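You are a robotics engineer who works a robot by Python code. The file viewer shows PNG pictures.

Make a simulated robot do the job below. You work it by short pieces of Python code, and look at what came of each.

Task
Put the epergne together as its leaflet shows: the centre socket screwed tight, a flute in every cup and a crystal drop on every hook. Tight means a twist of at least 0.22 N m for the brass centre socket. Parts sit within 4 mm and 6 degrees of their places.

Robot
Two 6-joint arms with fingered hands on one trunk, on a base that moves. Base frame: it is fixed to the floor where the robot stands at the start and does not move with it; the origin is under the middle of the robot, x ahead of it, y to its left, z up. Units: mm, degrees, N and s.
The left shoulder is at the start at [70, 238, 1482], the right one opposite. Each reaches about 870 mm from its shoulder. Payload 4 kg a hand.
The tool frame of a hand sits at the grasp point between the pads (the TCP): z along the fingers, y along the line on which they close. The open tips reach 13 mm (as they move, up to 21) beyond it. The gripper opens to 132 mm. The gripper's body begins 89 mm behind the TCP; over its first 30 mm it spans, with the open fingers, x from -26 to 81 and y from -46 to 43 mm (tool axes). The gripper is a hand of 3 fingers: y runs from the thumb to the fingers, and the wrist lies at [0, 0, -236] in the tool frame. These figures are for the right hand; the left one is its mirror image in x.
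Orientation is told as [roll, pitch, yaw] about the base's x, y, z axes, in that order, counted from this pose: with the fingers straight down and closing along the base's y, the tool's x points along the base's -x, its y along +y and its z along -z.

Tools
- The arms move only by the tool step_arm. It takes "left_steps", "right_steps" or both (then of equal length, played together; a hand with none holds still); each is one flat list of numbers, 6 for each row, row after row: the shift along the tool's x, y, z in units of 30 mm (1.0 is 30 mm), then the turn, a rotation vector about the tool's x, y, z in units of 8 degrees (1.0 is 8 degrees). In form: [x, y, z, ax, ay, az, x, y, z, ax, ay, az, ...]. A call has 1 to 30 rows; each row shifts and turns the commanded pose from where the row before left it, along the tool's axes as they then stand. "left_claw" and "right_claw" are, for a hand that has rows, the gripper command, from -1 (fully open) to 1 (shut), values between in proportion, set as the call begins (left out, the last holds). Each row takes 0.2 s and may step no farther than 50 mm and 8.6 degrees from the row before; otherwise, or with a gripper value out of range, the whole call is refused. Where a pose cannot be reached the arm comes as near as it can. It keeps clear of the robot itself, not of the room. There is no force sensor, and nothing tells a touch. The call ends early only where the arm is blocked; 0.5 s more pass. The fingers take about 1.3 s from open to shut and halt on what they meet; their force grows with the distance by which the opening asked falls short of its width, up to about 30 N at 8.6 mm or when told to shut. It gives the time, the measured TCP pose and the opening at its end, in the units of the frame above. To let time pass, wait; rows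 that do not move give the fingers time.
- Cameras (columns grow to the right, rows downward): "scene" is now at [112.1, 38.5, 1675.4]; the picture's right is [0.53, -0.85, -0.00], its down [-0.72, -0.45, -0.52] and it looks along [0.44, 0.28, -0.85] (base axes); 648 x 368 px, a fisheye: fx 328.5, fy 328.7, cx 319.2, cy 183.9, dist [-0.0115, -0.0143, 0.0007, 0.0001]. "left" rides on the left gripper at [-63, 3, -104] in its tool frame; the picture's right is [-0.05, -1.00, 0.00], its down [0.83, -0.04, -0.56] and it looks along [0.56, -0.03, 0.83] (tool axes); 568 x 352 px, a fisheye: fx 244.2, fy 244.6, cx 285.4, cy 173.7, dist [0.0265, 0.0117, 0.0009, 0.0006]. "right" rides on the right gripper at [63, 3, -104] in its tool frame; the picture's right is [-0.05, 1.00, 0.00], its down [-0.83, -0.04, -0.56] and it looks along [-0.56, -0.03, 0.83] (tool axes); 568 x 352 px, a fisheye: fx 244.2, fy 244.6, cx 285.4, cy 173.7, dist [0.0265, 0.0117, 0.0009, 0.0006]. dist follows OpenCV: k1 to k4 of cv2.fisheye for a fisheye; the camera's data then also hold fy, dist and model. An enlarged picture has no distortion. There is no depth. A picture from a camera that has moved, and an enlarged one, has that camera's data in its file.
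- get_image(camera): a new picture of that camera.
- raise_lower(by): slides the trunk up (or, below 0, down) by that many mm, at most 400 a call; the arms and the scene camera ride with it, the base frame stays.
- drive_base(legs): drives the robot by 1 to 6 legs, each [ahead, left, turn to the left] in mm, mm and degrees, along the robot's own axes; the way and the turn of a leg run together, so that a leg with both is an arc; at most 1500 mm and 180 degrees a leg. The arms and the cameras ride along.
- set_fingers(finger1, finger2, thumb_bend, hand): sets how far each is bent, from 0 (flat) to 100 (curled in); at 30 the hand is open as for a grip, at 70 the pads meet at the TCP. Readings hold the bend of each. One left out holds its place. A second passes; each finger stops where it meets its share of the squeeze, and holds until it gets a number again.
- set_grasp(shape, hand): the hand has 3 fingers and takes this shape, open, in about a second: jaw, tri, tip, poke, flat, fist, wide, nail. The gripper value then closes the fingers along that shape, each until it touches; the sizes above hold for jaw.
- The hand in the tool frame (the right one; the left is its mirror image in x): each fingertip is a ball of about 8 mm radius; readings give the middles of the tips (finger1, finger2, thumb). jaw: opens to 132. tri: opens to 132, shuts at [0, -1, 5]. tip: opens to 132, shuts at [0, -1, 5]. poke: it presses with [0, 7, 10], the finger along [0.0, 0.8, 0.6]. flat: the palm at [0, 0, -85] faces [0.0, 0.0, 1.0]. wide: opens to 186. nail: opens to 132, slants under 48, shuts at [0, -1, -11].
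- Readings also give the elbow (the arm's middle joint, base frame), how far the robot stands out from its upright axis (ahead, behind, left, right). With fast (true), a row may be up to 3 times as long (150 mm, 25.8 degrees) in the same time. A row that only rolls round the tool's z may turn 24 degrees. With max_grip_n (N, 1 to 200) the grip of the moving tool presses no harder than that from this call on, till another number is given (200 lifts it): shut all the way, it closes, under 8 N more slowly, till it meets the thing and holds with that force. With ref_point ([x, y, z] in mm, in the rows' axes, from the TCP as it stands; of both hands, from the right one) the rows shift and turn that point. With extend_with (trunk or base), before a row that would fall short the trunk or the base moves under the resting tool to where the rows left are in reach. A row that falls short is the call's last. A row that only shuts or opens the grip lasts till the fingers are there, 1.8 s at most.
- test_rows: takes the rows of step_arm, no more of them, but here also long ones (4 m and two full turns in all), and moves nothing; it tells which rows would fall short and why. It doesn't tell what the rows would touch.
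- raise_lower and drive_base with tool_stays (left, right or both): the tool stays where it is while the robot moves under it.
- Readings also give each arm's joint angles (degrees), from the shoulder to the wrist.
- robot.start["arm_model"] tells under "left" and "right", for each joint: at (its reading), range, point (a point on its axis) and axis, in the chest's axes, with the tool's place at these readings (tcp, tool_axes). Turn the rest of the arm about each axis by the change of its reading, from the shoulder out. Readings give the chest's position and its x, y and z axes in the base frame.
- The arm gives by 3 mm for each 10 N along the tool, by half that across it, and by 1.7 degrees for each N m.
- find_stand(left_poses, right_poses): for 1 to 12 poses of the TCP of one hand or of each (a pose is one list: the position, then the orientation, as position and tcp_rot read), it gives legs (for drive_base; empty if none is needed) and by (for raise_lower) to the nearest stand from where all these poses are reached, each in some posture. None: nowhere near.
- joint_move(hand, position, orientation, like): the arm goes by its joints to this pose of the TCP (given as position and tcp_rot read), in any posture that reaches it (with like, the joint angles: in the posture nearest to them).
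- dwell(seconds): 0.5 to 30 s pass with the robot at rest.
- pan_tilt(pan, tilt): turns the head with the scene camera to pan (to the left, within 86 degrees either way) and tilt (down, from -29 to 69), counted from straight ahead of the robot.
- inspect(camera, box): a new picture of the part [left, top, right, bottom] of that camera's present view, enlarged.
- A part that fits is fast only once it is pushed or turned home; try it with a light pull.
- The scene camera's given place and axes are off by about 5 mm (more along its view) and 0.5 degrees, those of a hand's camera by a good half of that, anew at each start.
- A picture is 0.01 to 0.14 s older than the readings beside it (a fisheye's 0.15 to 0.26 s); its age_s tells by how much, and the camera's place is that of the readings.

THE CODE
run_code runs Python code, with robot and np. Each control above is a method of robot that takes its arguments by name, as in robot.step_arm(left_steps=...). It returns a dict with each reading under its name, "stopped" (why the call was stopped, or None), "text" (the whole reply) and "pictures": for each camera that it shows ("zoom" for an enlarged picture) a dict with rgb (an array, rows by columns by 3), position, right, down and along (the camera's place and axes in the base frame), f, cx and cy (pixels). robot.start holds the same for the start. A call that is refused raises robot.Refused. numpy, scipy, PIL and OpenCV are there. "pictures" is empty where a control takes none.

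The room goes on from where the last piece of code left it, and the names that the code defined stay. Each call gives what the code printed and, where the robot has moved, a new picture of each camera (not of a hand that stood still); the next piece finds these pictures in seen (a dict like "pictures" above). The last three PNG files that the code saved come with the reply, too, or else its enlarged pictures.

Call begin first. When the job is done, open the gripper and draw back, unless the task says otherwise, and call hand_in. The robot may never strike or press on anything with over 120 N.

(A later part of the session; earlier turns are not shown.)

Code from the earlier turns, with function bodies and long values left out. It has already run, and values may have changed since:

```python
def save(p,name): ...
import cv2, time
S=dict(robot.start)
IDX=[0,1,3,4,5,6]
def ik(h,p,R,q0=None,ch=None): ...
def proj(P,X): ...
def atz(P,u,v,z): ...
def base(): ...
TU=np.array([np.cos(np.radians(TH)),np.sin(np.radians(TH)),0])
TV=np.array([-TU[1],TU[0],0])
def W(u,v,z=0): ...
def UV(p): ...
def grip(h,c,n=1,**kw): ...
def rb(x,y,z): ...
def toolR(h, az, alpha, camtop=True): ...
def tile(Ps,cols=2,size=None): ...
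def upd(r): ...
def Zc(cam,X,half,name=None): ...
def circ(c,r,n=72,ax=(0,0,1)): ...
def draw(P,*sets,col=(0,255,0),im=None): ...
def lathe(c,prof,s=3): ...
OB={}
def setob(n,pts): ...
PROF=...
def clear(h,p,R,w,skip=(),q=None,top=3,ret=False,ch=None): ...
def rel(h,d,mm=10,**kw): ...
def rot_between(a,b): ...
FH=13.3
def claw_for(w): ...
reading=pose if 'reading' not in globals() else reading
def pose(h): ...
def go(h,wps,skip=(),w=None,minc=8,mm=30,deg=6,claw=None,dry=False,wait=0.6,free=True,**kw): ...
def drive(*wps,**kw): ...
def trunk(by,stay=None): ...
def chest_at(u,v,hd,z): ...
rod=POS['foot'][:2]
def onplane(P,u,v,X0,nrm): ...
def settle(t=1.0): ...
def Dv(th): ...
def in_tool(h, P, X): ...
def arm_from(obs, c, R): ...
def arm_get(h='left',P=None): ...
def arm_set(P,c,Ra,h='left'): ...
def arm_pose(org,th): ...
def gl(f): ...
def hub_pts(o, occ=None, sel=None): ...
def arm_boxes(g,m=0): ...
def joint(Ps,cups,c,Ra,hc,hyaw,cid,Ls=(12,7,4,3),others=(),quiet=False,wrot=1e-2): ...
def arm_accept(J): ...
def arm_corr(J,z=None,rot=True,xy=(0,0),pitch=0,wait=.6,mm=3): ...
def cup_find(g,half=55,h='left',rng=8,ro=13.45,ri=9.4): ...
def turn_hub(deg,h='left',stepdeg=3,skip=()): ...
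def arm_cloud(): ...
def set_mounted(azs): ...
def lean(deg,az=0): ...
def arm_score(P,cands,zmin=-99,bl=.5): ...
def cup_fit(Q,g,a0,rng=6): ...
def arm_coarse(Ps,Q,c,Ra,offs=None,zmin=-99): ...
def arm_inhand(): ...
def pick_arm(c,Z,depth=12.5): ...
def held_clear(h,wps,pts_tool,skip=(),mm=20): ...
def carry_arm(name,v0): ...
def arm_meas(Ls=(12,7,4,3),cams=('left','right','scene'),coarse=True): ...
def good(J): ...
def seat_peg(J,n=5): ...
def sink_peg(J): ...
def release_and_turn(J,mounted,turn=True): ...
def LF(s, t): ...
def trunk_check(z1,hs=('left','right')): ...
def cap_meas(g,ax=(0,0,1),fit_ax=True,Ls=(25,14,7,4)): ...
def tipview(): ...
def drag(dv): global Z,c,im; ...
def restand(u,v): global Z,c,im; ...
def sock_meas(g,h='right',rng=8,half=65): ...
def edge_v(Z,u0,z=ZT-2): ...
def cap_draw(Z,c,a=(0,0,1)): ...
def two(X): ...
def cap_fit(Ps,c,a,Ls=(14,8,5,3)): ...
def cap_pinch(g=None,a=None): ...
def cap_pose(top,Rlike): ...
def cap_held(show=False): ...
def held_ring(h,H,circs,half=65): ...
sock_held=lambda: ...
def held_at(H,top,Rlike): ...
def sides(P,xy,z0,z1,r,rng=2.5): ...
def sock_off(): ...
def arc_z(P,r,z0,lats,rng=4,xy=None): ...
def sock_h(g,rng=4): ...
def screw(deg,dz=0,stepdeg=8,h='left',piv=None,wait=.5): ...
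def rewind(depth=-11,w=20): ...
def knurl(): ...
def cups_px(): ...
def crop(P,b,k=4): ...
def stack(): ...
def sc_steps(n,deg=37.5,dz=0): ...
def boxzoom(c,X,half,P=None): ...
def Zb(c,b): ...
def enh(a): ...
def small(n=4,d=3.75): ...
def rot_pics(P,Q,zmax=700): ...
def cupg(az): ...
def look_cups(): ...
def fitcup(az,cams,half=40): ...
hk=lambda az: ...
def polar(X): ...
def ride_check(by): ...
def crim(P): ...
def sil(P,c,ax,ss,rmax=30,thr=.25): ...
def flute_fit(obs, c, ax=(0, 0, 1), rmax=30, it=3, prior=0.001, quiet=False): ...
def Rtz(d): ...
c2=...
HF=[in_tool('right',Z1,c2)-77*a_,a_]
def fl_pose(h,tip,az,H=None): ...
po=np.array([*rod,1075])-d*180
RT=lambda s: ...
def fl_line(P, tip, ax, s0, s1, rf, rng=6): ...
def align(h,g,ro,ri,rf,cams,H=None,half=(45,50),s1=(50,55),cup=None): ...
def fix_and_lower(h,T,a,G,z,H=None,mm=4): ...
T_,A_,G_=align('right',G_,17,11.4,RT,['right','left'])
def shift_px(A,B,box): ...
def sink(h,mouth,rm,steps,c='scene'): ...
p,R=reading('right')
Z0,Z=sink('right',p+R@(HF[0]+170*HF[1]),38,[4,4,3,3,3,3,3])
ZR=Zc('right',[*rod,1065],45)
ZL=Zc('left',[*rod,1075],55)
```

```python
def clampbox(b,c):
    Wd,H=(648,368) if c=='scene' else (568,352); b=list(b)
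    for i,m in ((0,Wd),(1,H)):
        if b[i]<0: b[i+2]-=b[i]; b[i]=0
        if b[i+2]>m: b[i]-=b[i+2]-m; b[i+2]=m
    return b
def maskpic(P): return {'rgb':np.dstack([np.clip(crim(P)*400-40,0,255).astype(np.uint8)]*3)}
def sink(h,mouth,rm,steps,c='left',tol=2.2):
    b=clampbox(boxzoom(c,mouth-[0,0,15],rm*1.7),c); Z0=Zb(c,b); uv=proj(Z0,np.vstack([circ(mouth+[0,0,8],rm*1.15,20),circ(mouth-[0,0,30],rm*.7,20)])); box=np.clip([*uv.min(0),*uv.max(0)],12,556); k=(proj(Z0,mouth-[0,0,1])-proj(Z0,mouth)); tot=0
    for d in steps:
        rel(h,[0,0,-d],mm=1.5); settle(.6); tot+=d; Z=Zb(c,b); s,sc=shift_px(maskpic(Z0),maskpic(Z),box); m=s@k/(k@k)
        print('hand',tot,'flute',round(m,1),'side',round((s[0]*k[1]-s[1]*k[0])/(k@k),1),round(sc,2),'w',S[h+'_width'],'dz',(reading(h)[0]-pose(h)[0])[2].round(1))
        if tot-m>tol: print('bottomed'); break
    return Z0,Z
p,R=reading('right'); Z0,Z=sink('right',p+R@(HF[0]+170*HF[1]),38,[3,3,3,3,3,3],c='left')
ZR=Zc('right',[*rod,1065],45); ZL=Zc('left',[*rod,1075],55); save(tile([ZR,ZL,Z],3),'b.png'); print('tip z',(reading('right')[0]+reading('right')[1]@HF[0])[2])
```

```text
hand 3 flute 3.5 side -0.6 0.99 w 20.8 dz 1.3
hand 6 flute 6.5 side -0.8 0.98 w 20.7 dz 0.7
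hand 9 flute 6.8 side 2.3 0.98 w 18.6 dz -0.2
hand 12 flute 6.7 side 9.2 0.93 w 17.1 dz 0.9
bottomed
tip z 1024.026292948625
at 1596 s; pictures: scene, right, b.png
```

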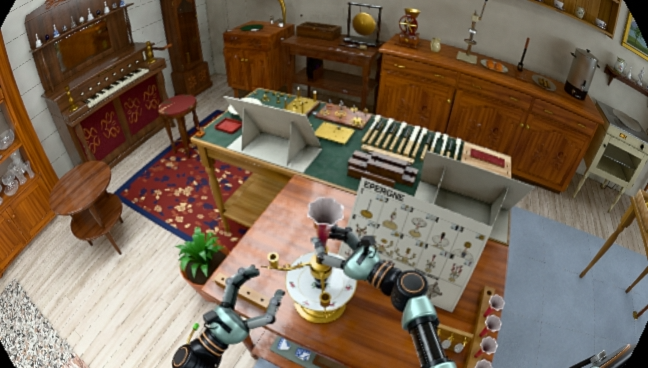

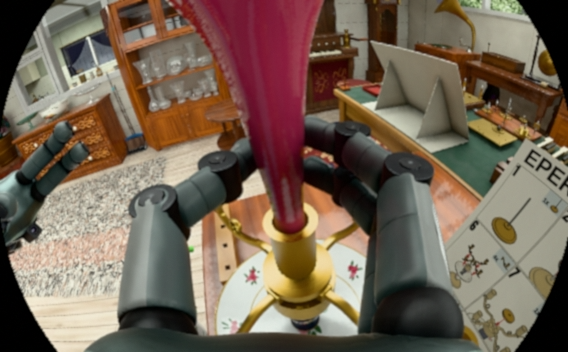

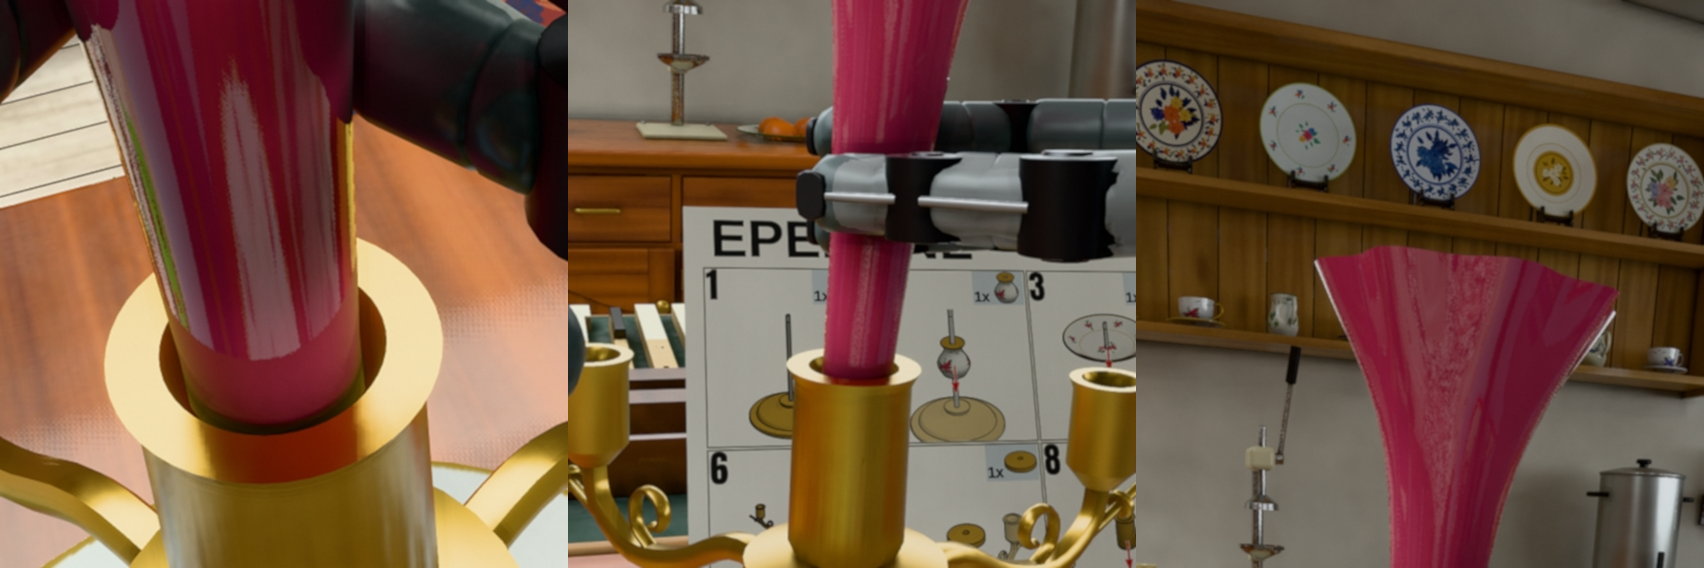

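```python
grip('right',claw_for(28),n=4); grip('right',claw_for(55),n=4); settle(1)
def upright(g,cams,rf,depth,s=(30,100),half=70):
    tip=np.array(g)-[0,0,depth]; ma=[]; ims=[]
    for cn in cams:
        Z=Zc(cn,tip+[0,0,(s[0]+s[1])/2],half); n,o,sl,k,pts=fl_line(Z,tip,[0,0,1.],s[0],s[1],rf,rng=5); N=np.cross(tip+o*n-Z['position'],np.array([0,0,1.])+sl*n); N/=np.linalg.norm(N); ma.append((N,-N[2])); ims.append(draw(Z,pts)); print(cn,'offset',round(o,1),'slope',np.degrees(sl).round(1),k)
    da=np.linalg.lstsq(np.array([N[:2] for N,_ in ma]),[b for _,b in ma],rcond=None)[0]; print('tilt u,v',np.degrees([da@TU[:2],da@TV[:2]]).round(1)); save(tile(ims,len(ims)),'a.png'); return da
go('right',[(pose('right')[0]-pose('right')[1][:,2]*70+[0,0,8],None)],w=55,mm=10)
upright(G_,['right','left'],RT,26)
```

```text
right width 27.1 bend [62.0, 61.0, 62.0] tips [[11.4, 21.0, 5.5], [-11.5, 21.3, 6.4], [0.3, -23.0, 5.3]]
right width 53.6 bend [53.0, 54.0, 54.0] tips [[12.4, 35.2, 4.8], [-11.6, 34.2, 5.7], [0.3, -36.2, 5.1]]
sim right: n=8 ikerr 0.0 dq 2 qend [ -7.   7.  96.  94. -40.   5.] j1min -1.0 [(26.4, 'socket', 'ftip'), (52.4, 'mnt3', 'fbase'), (65.9, 'foot', 'ftip')]
right at [ 130.45  509.25 1111.1 ] err [-0.1 -0.3  0.8] 0.2 w 53.6
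right offset 0.4 slope 0.4 1
left offset 0.7 slope -0.1 1
tilt u,v [ 0.4 -0. ]
at 1603 s; pictures: scene, right, a.png
```

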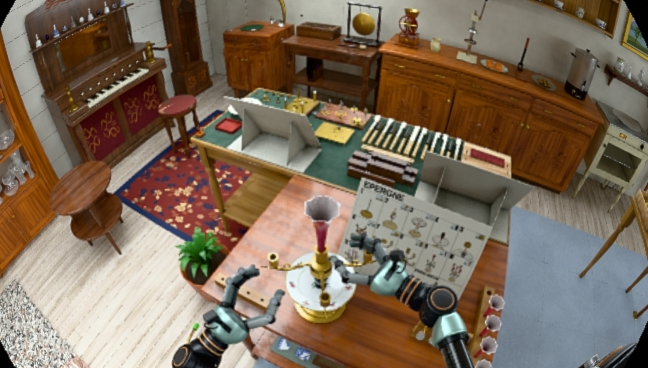

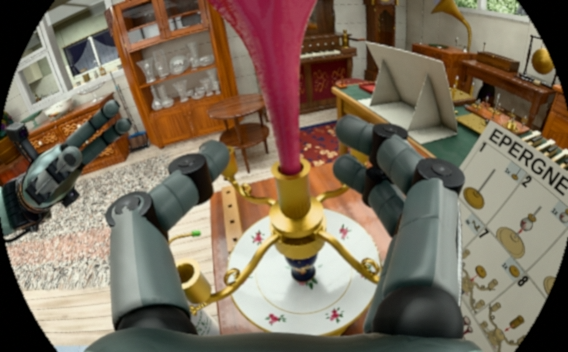

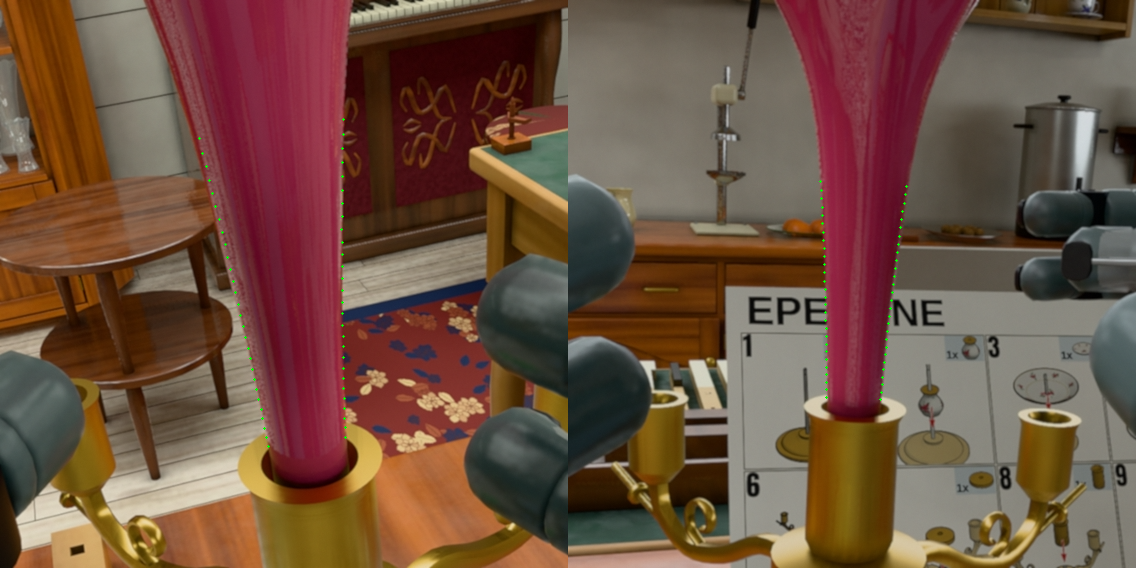

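```python
setob('tall',lathe([*rod,1029],PROF['tall']))
def parkL(via=()):
    hd=base()[2]; go('left',list(via)+[(rb(600,260,S['chest position'][2]-60),toolR('left',hd,90))])
def carryR(via=(),R=None,**kw):
    hd=base()[2]; go('right',list(via)+[(rb(520,-140,S['chest position'][2]-190),toolR('right',hd+80,90) if R is None else R)],**kw)
parkL([(W(-60,720,1250),toolR('left',FH+15,92))])
p,R=pose('right'); carryR([(p-R[:,2]*70+[0,0,40],None),(p-R[:,2]*70+[0,0,170],None)])
def to_rack(v=84,u=-240,z=1180):
    b=base(); drive([*W(-400,v)[:2],b[2]],[*W(-400,v)[:2],13.3],[*W(u,v)[:2],13.3]); upd(robot.pan_tilt(pan=0,tilt=48))
to_rack()
go('right',[(W(296,-60,pose('right')[0][2]-40),toolR('right',FH+90,87))])
if ride_check(-300)>25: trunk(1180-S['chest position'][2])
```

```text
sim left: n=14 ikerr 0.0 dq 23 qend [ 11.  11. 135.   3. -56. 100.] j1min -2.0 [(127.4, 'mnt1', 'ftip'), (142.4, 'mnt2', 'tmid'), (148.6, 'tall', 'ttip')]
left at [ -45.98  850.49 1419.6 ] err [ 0.4 -1.5  1.6] 0.3 w 59.8
sim right: n=15 ikerr 0.0 dq 14 qend [ 14.  25.  96. 111. -78.  21.] j1min 7.0 [(69.2, 'tall', 'ftip'), (81.3, 'mnt3', 'fmid'), (86.1, 'socket', 'ftip')]
right at [ 113.2   475.82 1286.9 ] err [ 0.7 -0.3 -1.3] 0.4 w 53.7
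base [-238.28   88.28] 0.3 t 1616.7
sim right: n=2 ikerr 0.0 dq 10 qend [ 25.  20.  77. 107. -95.  12.] j1min 20.0 [(295.6, 'leaflet', 'ftip'), (343.3, 'flute3', 'ftip'), (355.4, 'flute2', 'ttip')]
right at [ 295.4   -60.07 1247.8 ] err [-0.6 -0.2  0.5] 0.2 w 53.7
left (56.1, 'table', 'elbow')
right (100.4, 'flute3', 'ftip')
chest z 1181.4 L [ 357.46  346.77 1119.4 ] R [295.87 -58.95 948.5 ]
at 1625 s; pictures: scene, right, left
```

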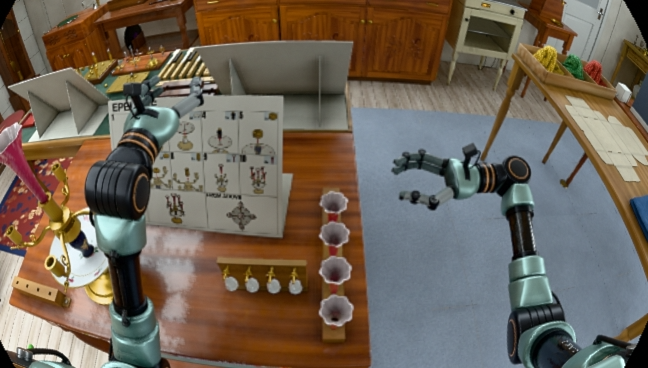

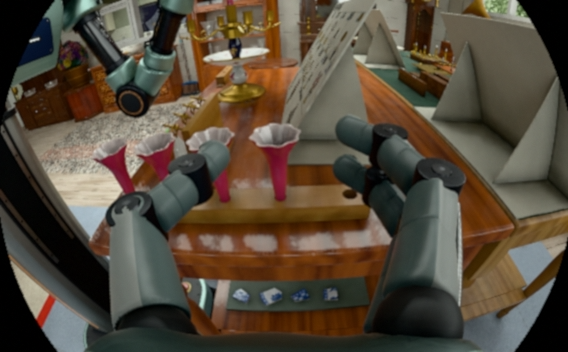

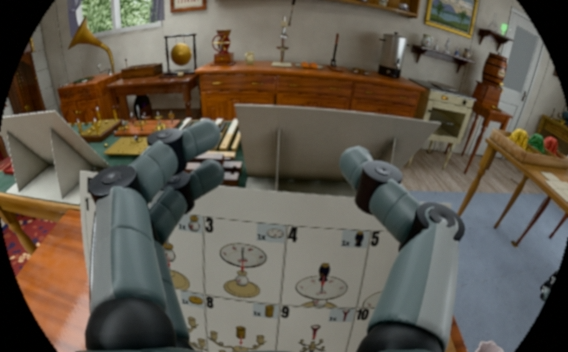

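```python
Zhi=Zc('right',W(296,68,850),70)
go('right',[(W(296,-40,845),toolR('right',FH+90,88))],w=54)
Z1=Zc('right',W(296,68,845),70); Z3=Zc('scene',W(296,68,855),60)
c,ax,SS,ims=flute_fit([(Z1,np.arange(6,62,2)),(Z3,np.arange(5,50,2))],W(296,68,810),rmax=26)
print([(int(m[0]),round(float(m[2]),1)) for m in SS[0]]); print([(int(m[0]),round(float(m[2]),1)) for m in SS[1]])
save(tile(ims+[Zhi],3),'a.png')
```

```text
sim right: n=4 ikerr 0.0 dq 6 qend [ 25.  14.  59. 100. -97.  -6.] j1min 14.0 [(54.7, 'table', 'ftip'), (77.4, 'fluterack', 'ftip'), (78.7, 'flute3', 'ttip')]
right at [295.01 -39.12 843.3 ] err [-1.2  0.6 -1.7] 0.4 w 53.7
flute [285.8   69.37 810.04] tilt u,v [ 0.1 -4.8] n [28, 11] res 0.11
[(6, 7.2), (8, 7.4), (10, 7.7), (12, 8.0), (14, 8.2), (16, 8.4), (18, 8.7), (20, 8.8), (22, 8.8), (24, 9.0), (26, 9.0), (28, 9.2), (30, 9.4), (32, 9.5), (34, 9.6), (36, 9.7), (38, 9.6), (40, 9.9), (42, 10.1), (44, 10.4), (46, 10.4), (48, 10.7), (50, 11.2), (52, 11.4), (54, 11.8), (56, 12.2), (58, 13.2), (60, 13.9)]
[(21, 8.9), (23, 9.1), (25, 9.0), (27, 9.4), (29, 9.4), (31, 4.4), (33, 3.5), (35, 3.0), (43, 5.5), (45, 4.6), (47, 7.6)]
at 1627 s; pictures: scene, right, a.png
```

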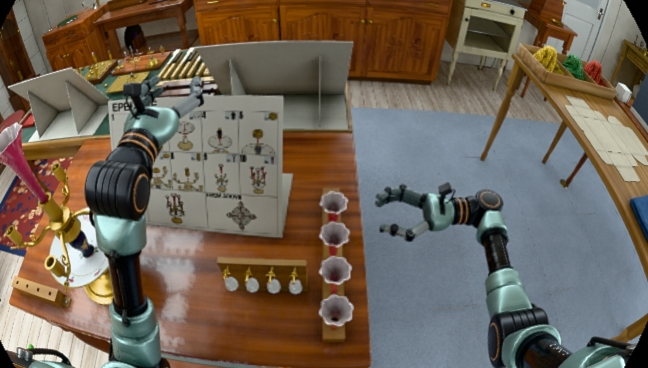

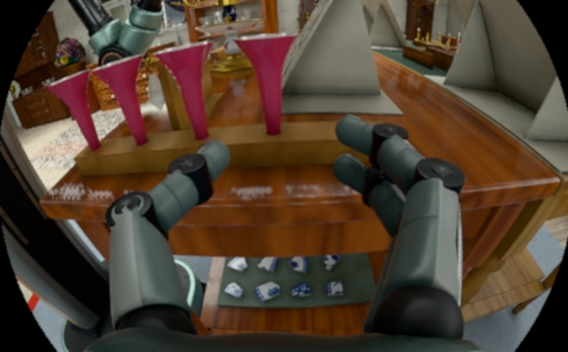

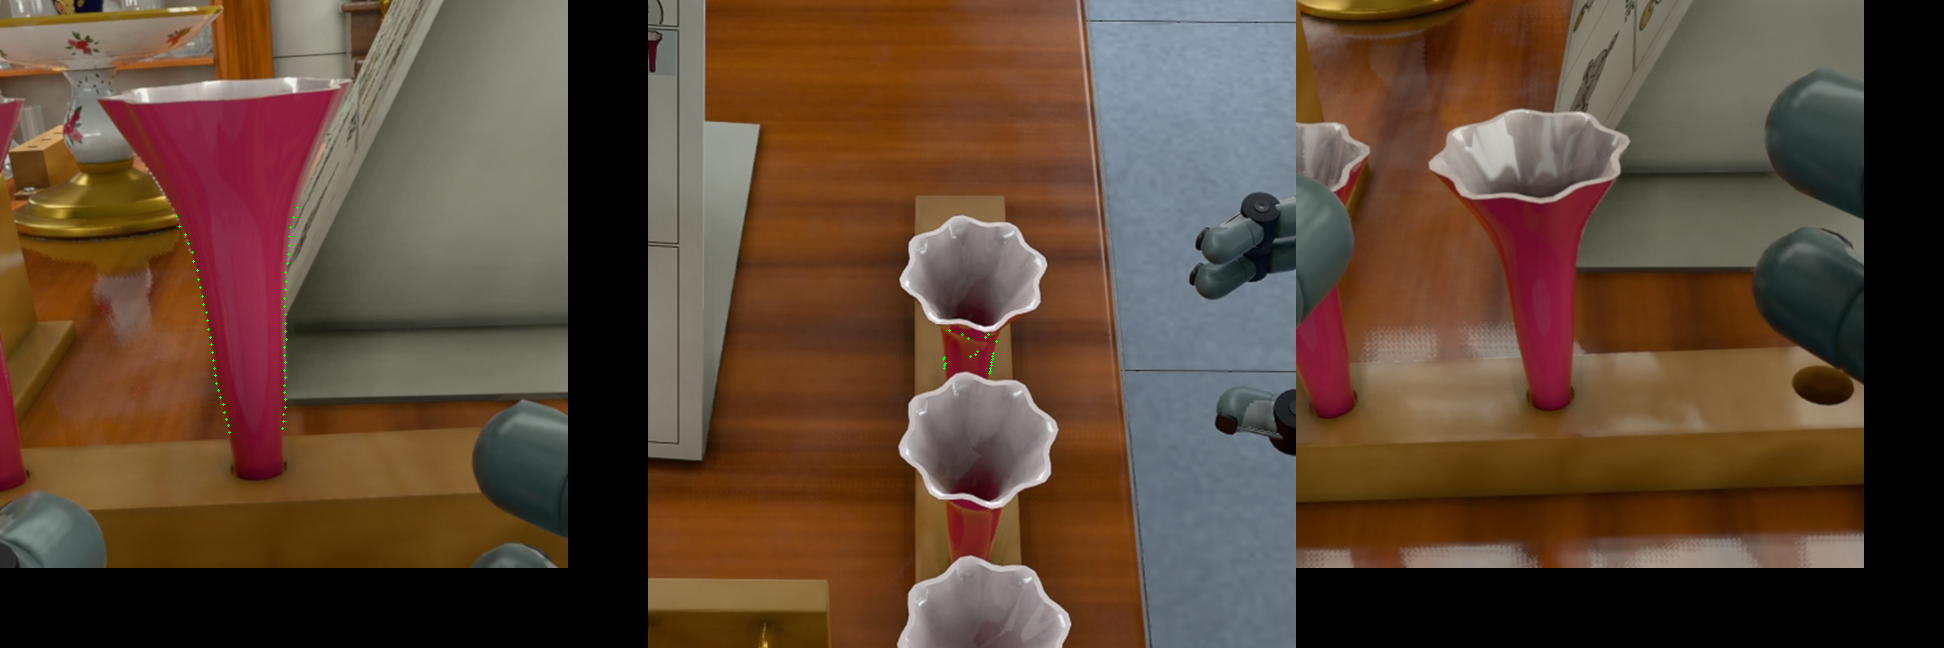

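```python
def flute_xy(obs,g,rmax=26):
    g=np.array(g,float)
    for _ in range(3):
        ms=[]
        for P,ss in obs:
            M=[m for m in sil(P,g,[0,0,1.],ss,rmax) if abs(m[2]-RS(m[0]+g[2]-ZB))<1.0]; ms.append((M[0][5],np.median([m[1] for m in M]),len(M)))
        g[:2]+=np.linalg.lstsq(np.array([m[0][:2] for m in ms]),[m[1] for m in ms],rcond=None)[0]
    print('flute at',UV(g),[m[2] for m in ms]); return g
ZB=783.; RS=lambda s: np.interp(s,[0,22,33,45,57,67,77,87],[6.0,6.3,7.2,8.55,9.3,9.9,11.2,13.7])
c=flute_xy([(Z1,np.arange(6,50,2)),(Z3,np.arange(15,35,1))],c)
print('mouth',UV(onplane(Z3,325,272,c,TU)),'hole',UV(atz(Zhi,254,398,805.5)),UV(onplane(Z1,226,92,c,TV)))
PROF['flute']=[(6,0),(6.3,22),(8.6,45),(9.9,67),(13.7,87),(19,100),(27,114)]
for k,u in enumerate((66.8,139.8,212.8,285.8)): setob(f'flute{k}',lathe(W(u,67.6,783),PROF['flute']))
setob('flute3',lathe([*c[:2],783],PROF['flute']))
def approach(h,c,az=90,zg=840,roll=3.5,zt=4.5,w=42):
    R=toolR(h,FH+az,90)@Rtz(roll if h=='right' else -roll); g=np.array([*c[:2],zg]); p=g-R@[0,-.5,zt]
    grip(h,claw_for(w),n=3); go(h,[(p-R[:,2]*50,R)],w=w); go(h,[(p,R)],w=w,mm=8,minc=2); return g,R
g,Rg=approach('right',c)
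Z1=Zc('right',g,50); Z3=Zc('scene',g,45)
c2=flute_xy([(Z1,np.arange(-30,20,2)),(Z3,np.arange(-10,12,1))],g,rmax=18); print('in tool',in_tool('right',Z1,c2))
save(tile([Z1,Z3],2),'a.png')
```

```text
flute at [285.75  67.47 810.04] [22, 9]
mouth [285.75  67.34 894.38] hole [285.01  67.78 805.5 ] [285.53  67.47 893.26]
right width 40.6 bend [58.0, 57.0, 58.0] tips [[12.2, 28.5, 4.5], [-12.2, 28.5, 5.9], [-0.4, -30.5, 4.0]]
sim right: n=2 ikerr 0.0 dq 3 qend [ 21.   9.  63.  98. -94.  -2.] j1min 9.0 [(26.4, 'fluterack', 'ftip'), (34.4, 'table', 'fmid'), (38.7, 'flute3', 'ftip')]
right at [284.94  12.59 840.6 ] err [-1.2 -0.7  0.6] 0.4 w 41.4
sim right: n=7 ikerr 0.0 dq 1 qend [ 21.   3.  65.  93. -91.  -1.] j1min 3.0 [(9.2, 'fluterack', 'fmid'), (10.6, 'flute3', 'ttip'), (15.5, 'flute2', 'tmid')]
right at [286.11  62.76 840.1 ] err [-0.1 -0.2  0.1] 0.4 w 41.4
Traceback (most recent call last):
  File "code287", line 20, in <module>
    c2=flute_xy([(Z1,np.arange(-30,20,2)),(Z3,np.arange(-10,12,1))],g,rmax=18); print('in tool',in_tool('right',Z1,c2))
  File "code287", line 6, in flute_xy
    M=[m for m in sil(P,g,[0,0,1.],ss,rmax) if abs(m[2]-RS(m[0]+g[2]-ZB))<1.0]; ms.append((M[0][5],np.median([m[1] for m in M]),len(M)))
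                                                                                           ~^^^
IndexError: list index out of range
at 1632 s; pictures: scene, right, left, 3405_zoom.png, 3407_zoom.png
```

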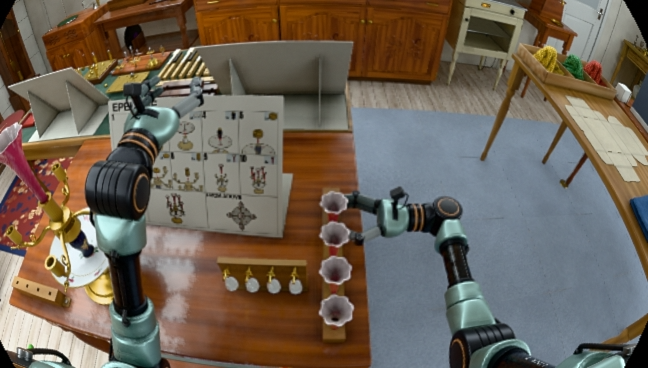

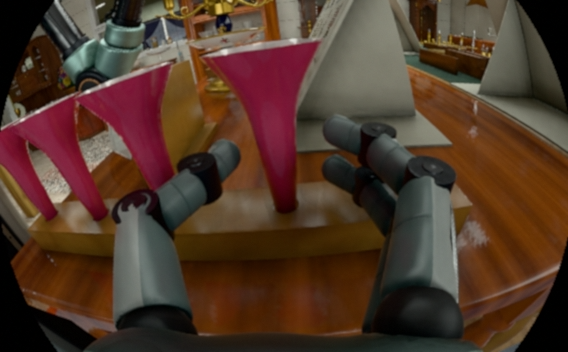

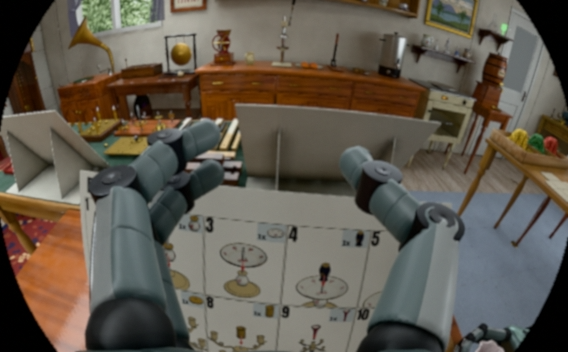

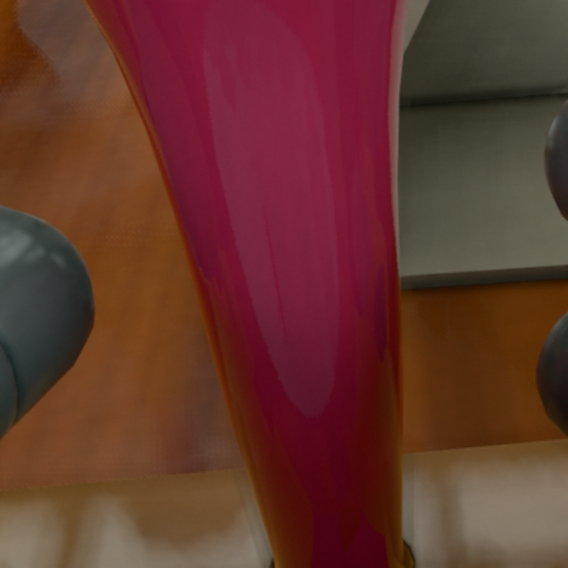

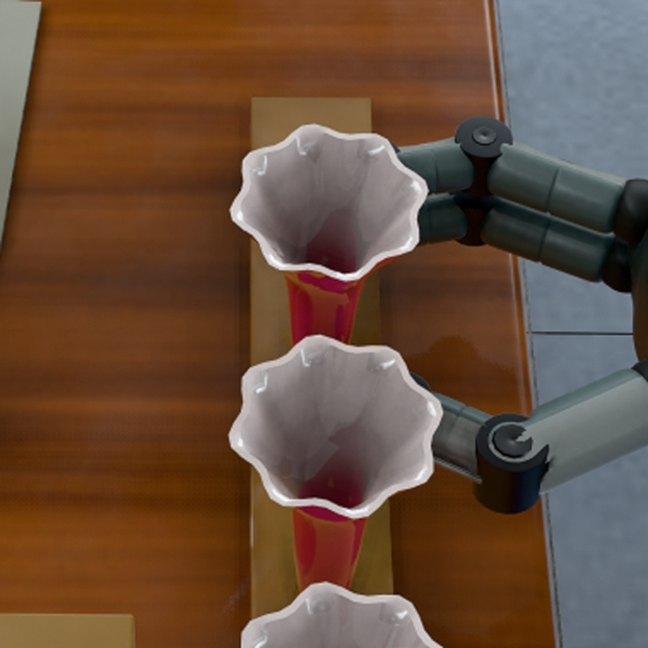

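```python
def lat_in_tool(h,g,s0=32,s1=75):
    Z=Zc(h,g-[0,0,4],52); tip=np.array([*g[:2],ZB]); n,o,sl,k,pts=fl_line(Z,tip,[0,0,1.],s0,s1,RS); X=g+n*(o+sl*(g[2]-ZB))
    t=in_tool(h,Z,X); print('in tool',t,'k',k,'slope',np.degrees(sl).round(1)); return t,draw(Z,pts)
t,im=lat_in_tool('right',g)
if abs(t[1]+.5)<2.5:
    rel('right',Rg[:,1]*(t[1]+.5),mm=1); grip('right',claw_for(27),n=3); grip('right',claw_for(13),n=6); settle(.5)
    Za=Zc('right',g-[0,0,5],60); rel('right',[0,0,8],mm=2); settle(.5); Zb_=Zc('right',g-[0,0,5],60); print(S['right_width'],S['right_fingertips'])
    save(tile([im,Za,Zb_,Zc('scene',g,45)],2),'a.png')
```

```text
in tool [-0.42 -1.34  4.73] k 1.02 slope 0.4
right width 26.5 bend [61.0, 62.0, 62.0] tips [[11.9, 21.7, 6.0], [-12.1, 21.2, 5.4], [-0.2, -21.7, 3.4]]
right width 18.9 bend [66.0, 67.0, 64.0] tips [[11.8, 15.4, 5.0], [-11.6, 15.0, 4.2], [0.1, -17.0, 3.0]]
18.9 [[11.8, 15.4, 5.0], [-11.6, 15.0, 4.2], [0.1, -17.0, 3.0]]
at 1638 s; pictures: scene, right, a.png
```

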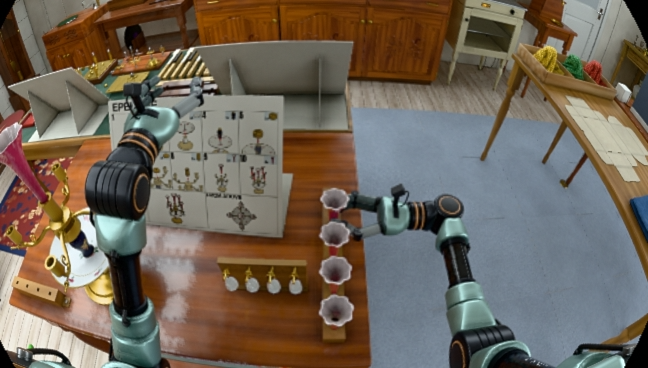

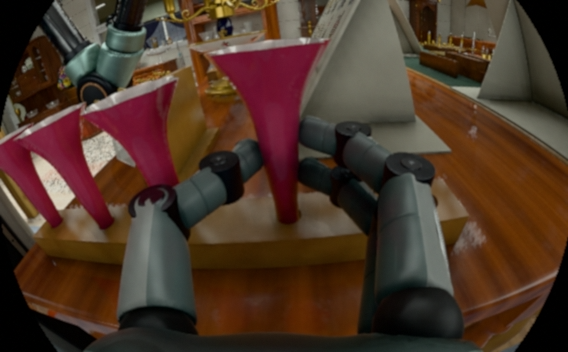

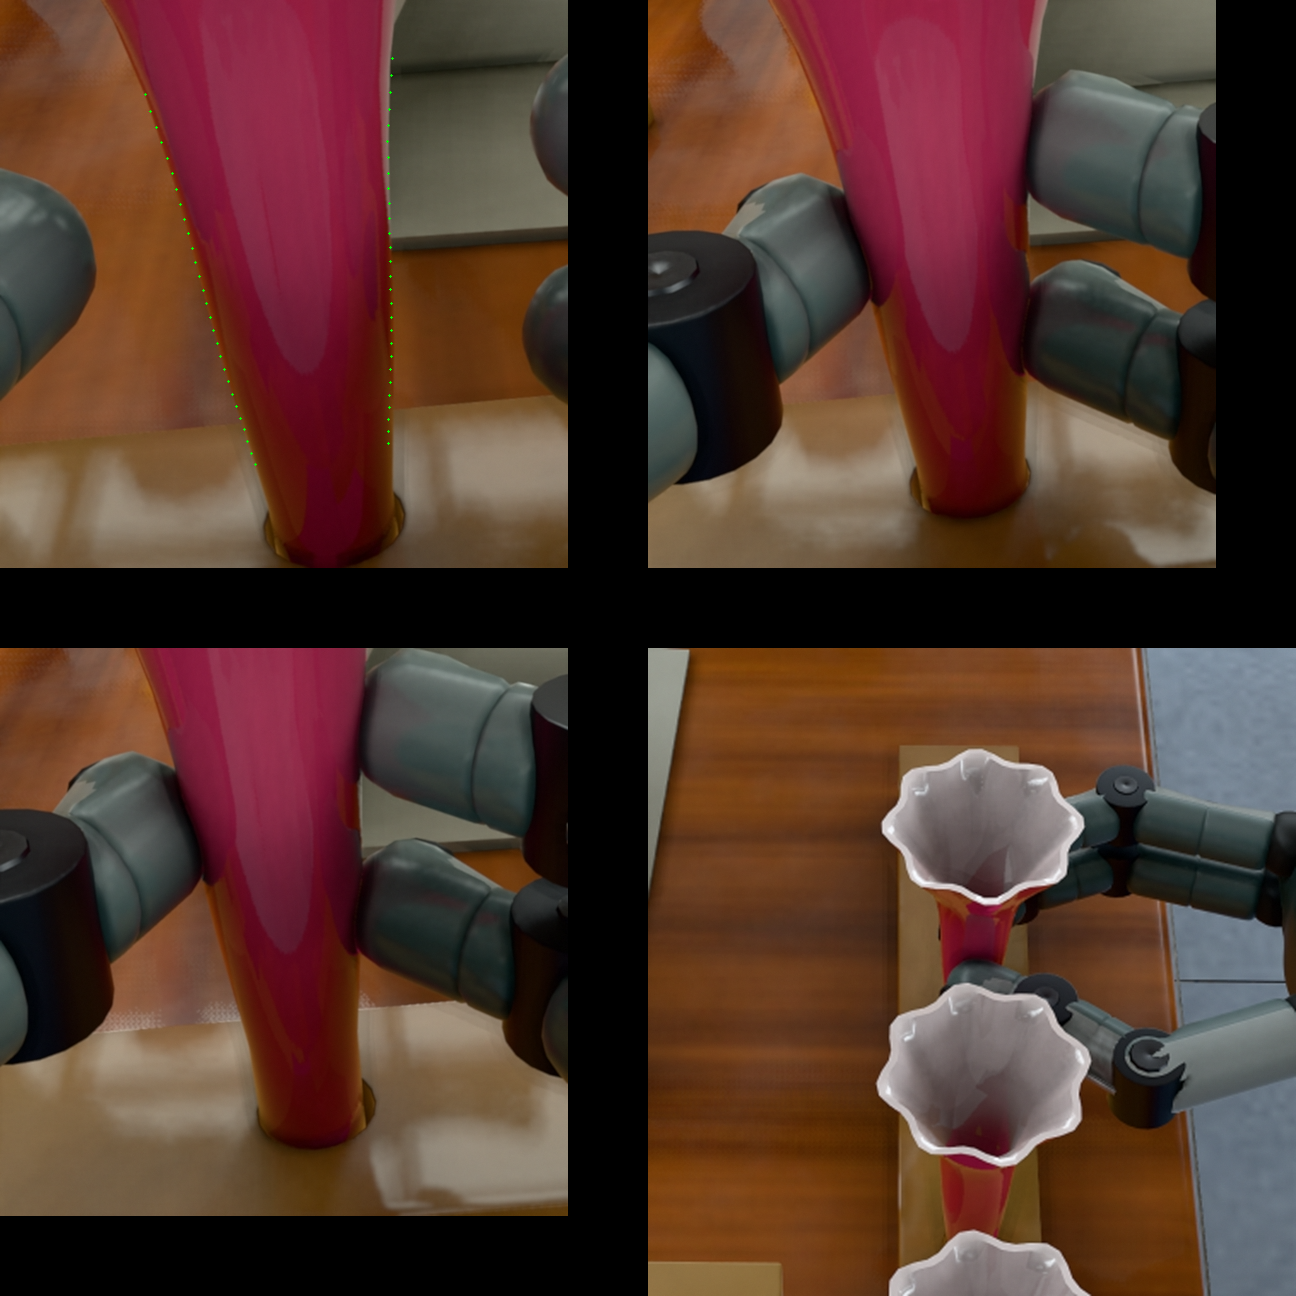

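```python
rel('right',[0,0,22],mm=3); rel('right',[0,0,100],mm=10); settle(.8); print(S['right_width'],S['right_fingertips'])
def held_meas(h,cams,H,half=(55,60)):
    p,R=reading(h); tip=p+R@H[0]; ax=R@H[1]; mt=[];ma=[];ims=[];Zs=[]
    for k,cn in enumerate(cams):
        Z=Zc(cn,tip+ax*(28 if cn==h else 50),half[min(k,1)]); n,o,sl,kk,pts=fl_line(Z,tip,ax,5,45 if cn==h else 78,RS)
        N=np.cross(tip+o*n-Z['position'],ax+sl*n); N/=np.linalg.norm(N); mt.append((N,N@n*o)); ma.append((N,-N[2])); ims.append(draw(Z,pts)); Zs.append(Z)
    A=np.array([N[:2] for N,_ in mt]); T=tip+np.r_[np.linalg.lstsq(A,[b for _,b in mt],rcond=None)[0],0]; a=np.r_[np.linalg.lstsq(A,[b for _,b in ma],rcond=None)[0],1]; a/=np.linalg.norm(a)
    H[:]=[R.T@(T-p),R.T@a]; i=0 if h=='right' else 0; at=H[0]-H[1]*H[0][0]/H[1][0]
    print('tip',H[0].round(1),'axis',H[1].round(3),'at pads',at.round(1),'w',S[h+'_width']); save(tile([draw(Z,circ(T,6,20,a),im=im,col=(255,255,0)) for Z,im in zip(Zs,ims)],len(ims)),'a.png')
a_=Rg.T@[0,0,1.]; HF=[np.array([0,-.5,4.])-57*a_,a_]
held_meas('right',['right','scene'],HF)
```

```text
17.9 [[12.5, 17.5, 4.7], [-11.7, 14.9, 4.6], [0.1, -17.0, 3.0]]
tip [-56.9   2.2   4. ] axis [ 1.   -0.03 -0.03] at pads [0.  0.2 2.6] w 17.9
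at 1643 s; pictures: scene, right, a.png
```

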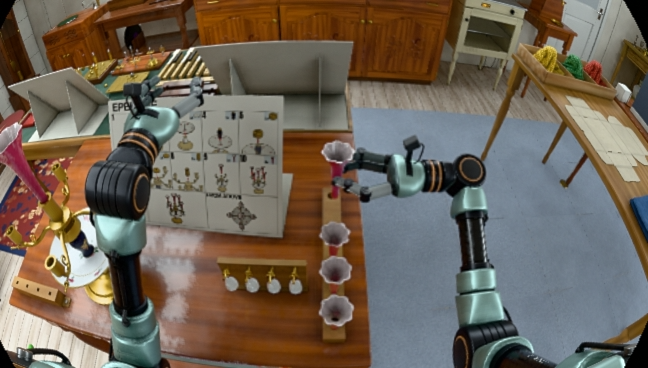

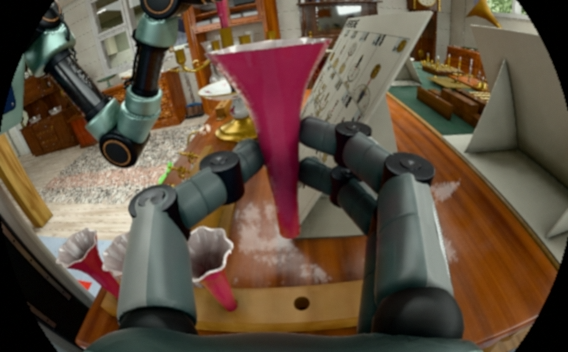

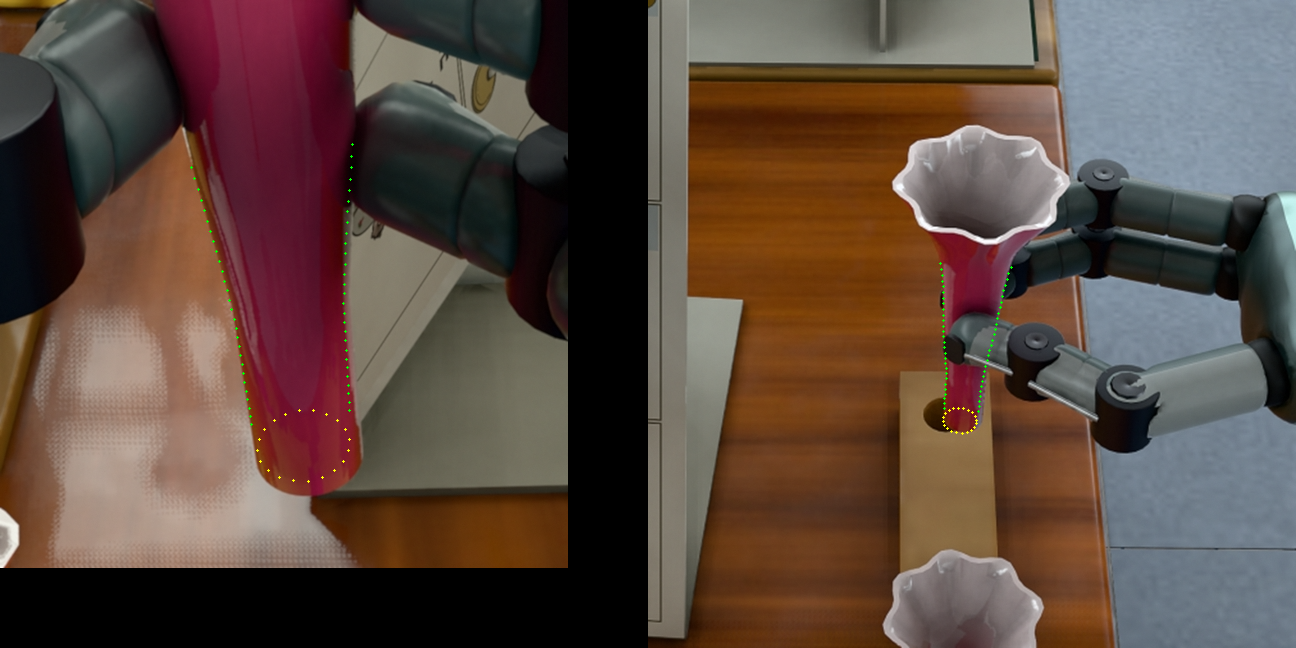

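```python
RS=lambda s: np.interp(s,[0,22,33,45,57,67,77,87],[6.5,6.55,7.3,8.55,9.3,9.9,11.2,13.7])
HF[0]=HF[0]-1.5*HF[1]; del OB['flute3']
def cupg(az): return np.array([*rod,1030.])+120.3*Dv(az)
def survey(h,cupaz,bases,azs,obs=None,skip=()):
    g=cupg(cupaz); o='left' if h=='right' else 'right'
    for B in bases:
        ch=chest_at(*B)
        for az in azs:
            p,R=fl_pose(h,g-[0,0,25],az); q,e=ik(h,p,R,[10,5,0,90,70 if h=='right' else -70,-60,10 if h=='right' else 170],ch)
            cl=clear(h,p,R,40,skip,q,ch=ch,ret=True); print(B,az,round(e,1),q[IDX].round(0),cl)
        for (az,dist,z,al) in obs or ():
            p=np.array([*g[:2],z])-Dv(az)*dist; R=toolR(o,FH+az,al); q,e=ik(o,p,R,[0,5,0,90,90,-50,-10],ch); print('   obs',az,round(e,1),q[IDX].round(0),clear(o,p,R,60,(),q,ch=ch,ret=True)[:2])
survey('right',30,[(-330,330,35,1400),(-340,350,25,1400),(-300,360,20,1400)],(85,95,105),obs=[(0,200,1110,100),(-20,190,1110,100)],skip=('mnt0',))
```

```text
(-330, 330, 35, 1400) 85 0.0 [ 16.   4.  73.  92. -51.   3.] [(3.5, 'mnt3', 'flange'), (15.3, 'socket', 'tbase'), (20.6, 'tall', 'tbase')]
(-330, 330, 35, 1400) 95 0.0 [ 23.   6.  63.  96. -63.  -2.] [(18.2, 'socket', 'tbase'), (20.2, 'mnt3', 'flange'), (23.7, 'tall', 'tbase')]
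(-330, 330, 35, 1400) 105 0.0 [ 33.   7.  47.  97. -75.  -8.] [(26.0, 'socket', 'tbase'), (31.9, 'tall', 'tbase'), (42.8, 'mnt3', 'flange')]
   obs 0 0.0 [-21. -18. 111.  90. -43. -13.] [(64.9, 'mnt1', 'ftip'), (73.9, 'tall', 'ttip')]
   obs -20 0.0 [ -1.   4.  94. 104. -55.  -3.] [(74.4, 'mnt1', 'tmid'), (100.6, 'tall', 'ttip')]
(-340, 350, 25, 1400) 85 0.0 [ 25.  -5.  61.  87. -58.  -2.] [(3.5, 'mnt3', 'flange'), (15.3, 'socket', 'tbase'), (20.6, 'tall', 'tbase')]
(-340, 350, 25, 1400) 95 0.0 [ 34.  -2.  46.  90. -69.  -8.] [(18.2, 'socket', 'tbase'), (20.2, 'mnt3', 'flange'), (23.7, 'tall', 'tbase')]
(-340, 350, 25, 1400) 105 2.4 [ 54.  -1.  11.  93. -79. -24.] [(26.0, 'socket', 'tbase'), (31.9, 'tall', 'tbase'), (42.8, 'mnt3', 'flange')]
   obs 0 0.0 [-27. -13. 116. 101. -32. -20.] [(64.9, 'mnt1', 'ftip'), (73.9, 'tall', 'ttip')]
   obs -20 0.0 [-10.  14. 102. 117. -43.  -9.] [(74.4, 'mnt1', 'tmid'), (100.6, 'tall', 'ttip')]
(-300, 360, 20, 1400) 85 0.0 [ 20. -11.  67.  79. -61.  -1.] [(3.5, 'mnt3', 'flange'), (15.3, 'socket', 'tbase'), (20.6, 'tall', 'tbase')]
(-300, 360, 20, 1400) 95 0.0 [ 28.  -8.  54.  83. -70.  -5.] [(18.2, 'socket', 'tbase'), (20.2, 'mnt3', 'flange'), (23.7, 'tall', 'tbase')]
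(-300, 360, 20, 1400) 105 0.0 [ 41.  -7.  34.  86. -79. -13.] [(26.0, 'socket', 'tbase'), (31.9, 'tall', 'tbase'), (42.8, 'mnt3', 'flange')]
   obs 0 0.0 [-37.  -6. 122. 119. -28. -33.] [(64.9, 'mnt1', 'ftip'), (73.9, 'tall', 'ttip')]
   obs -20 0.0 [-23.  26. 110. 139. -35. -24.] [(74.4, 'mnt1', 'tmid'), (100.6, 'tall', 'ttip')]
at 1643 s; pictures: none, as the robot has not moved
```

```python
def flpts(H):
    X=lathe([0,0,0],PROF['flute'],5); return X@rot_between([0,0,1.],H[1]).T+H[0]
def goh(h,wps,H=None,skip=(),minh=10,**kw):
    H=HF if H is None else H
    if held_clear(h,wps,flpts(H),skip)<minh: raise RuntimeError('held part too near')
    return go(h,wps,skip=skip,w=20,deg=4,mm=20,**kw)
trunk(1478-S['chest position'][2]); goh('right',[(rb(520,-140,1290),fl_pose('right',[0,0,0],80)[1])])
def to_stand(u,v,hd,z=None):
    b=base(); v0=UV([*b[:2],0])[1]; drive([*W(-400,v0)[:2],b[2]],[*W(-400,v0)[:2],13.3+hd],[*W(-400,v)[:2],13.3+hd],[*W(u,v)[:2],13.3+hd])
    d=UV([*rod,0])[:2]-[u,v]; upd(robot.pan_tilt(pan=float(np.degrees(np.arctan2(d[1],d[0]))-hd),tilt=45))
    if z: trunk(z-S['chest position'][2],stay='both')
to_stand(-330,330,35,1400)
print(UV(pose('right')[0]),S['right_width'])
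```

```text
chest z 1475.3 L [ 359.56  347.4  1414.5 ] R [ 284.86   62.24 1266.2 ]
held clearance [(241.7, 'leaflet'), (317.5, 'flute2'), (334.2, 'flute1')]
sim right: n=6 ikerr 0.0 dq 4 qend [ 15.  25.  97. 110. -78.  25.] j1min 4.0 [(261.0, 'leaflet', 'ftip'), (311.8, 'flute0', 'elbow'), (334.0, 'flute1', 'elbow')]
right at [ 281.63  -48.8  1290.7 ] err [-0.8  0.   0.7] 0.1 w 17.9
base [-335.78  333.08] 34.6 t 1656.8
chest z 1401.9 L [  10.62  883.86 1416.4 ] R [ 171.5   514.65 1291.7 ]
[ 171.5   514.65 1291.7 ] 18.0
at 1660 s; pictures: scene, right, left
```

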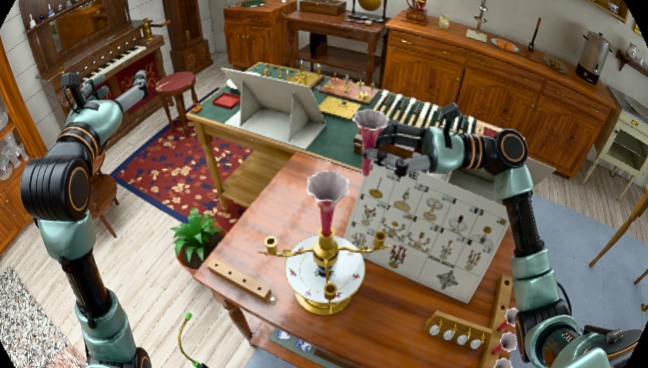

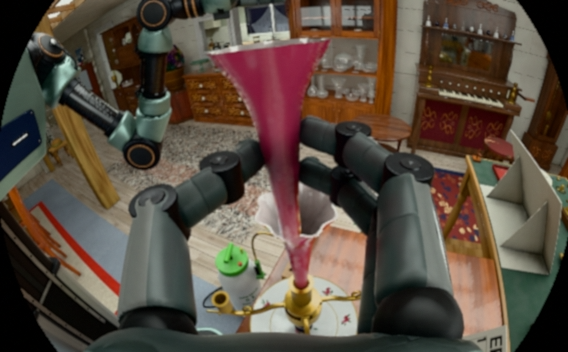

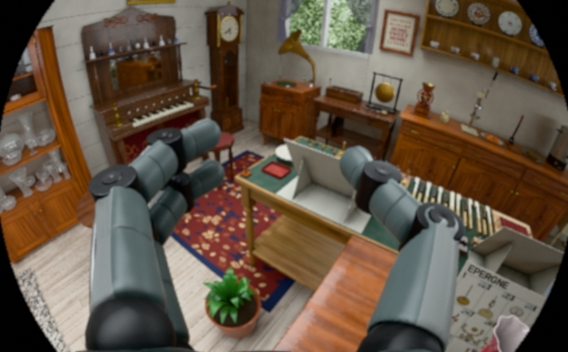

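```python
gc=cupg(30.3)
go('left',[(W(-20,760,1260),toolR('left',FH+10,95)),(np.array([*gc[:2],1105])-Dv(-18)*195,toolR('left',FH-18,97))],w=60)
p,R=fl_pose('right',gc+[0,0,25],100)
goh('right',[(W(270,490,1290),R),(p-Dv(100)*140,R),(p,R)],skip=())
T_,A_,G_=align('right',gc,13.45,9.4,RS,['right','left'],half=(38,42),s1=(42,36))
```

```text
sim left: n=14 ikerr 0.0 dq 19 qend [ -4.   3.  98.  99. -52.   0.] j1min 3.0 [(68.1, 'mnt1', 'ftip'), (102.1, 'tall', 'ttip'), (108.5, 'socket', 'ttip')]
left at [  70.29  696.82 1103.3 ] err [ 1.4  0.7 -1.7] 0.3 w 59.8
held clearance [(27.5, 'mnt0'), (42.7, 'tall'), (61.0, 'mnt3')]
sim right: n=22 ikerr 0.0 dq 4 qend [ 28.   8.  65.  94. -69.   5.] j1min 8.0 [(29.9, 'tall', 'tbase'), (59.1, 'socket', 'tbase'), (64.4, 'mnt0', 'fmid')]
right at [ 252.96  634.53 1111.7 ] err [-1.7  0.5 -1.9] 0.2 w 18.1
right k 0.96 tip-cup lateral 0.8
left k 1.02 tip-cup lateral 0.48
tip [ 255.86  635.5  1053.13] cup [ 254.79  636.32 1030.  ] cup-tip du,dv -1.07 0.82 tilt u,v [-2.2  2.9]
at 1670 s; pictures: scene, right, left, a.png
```

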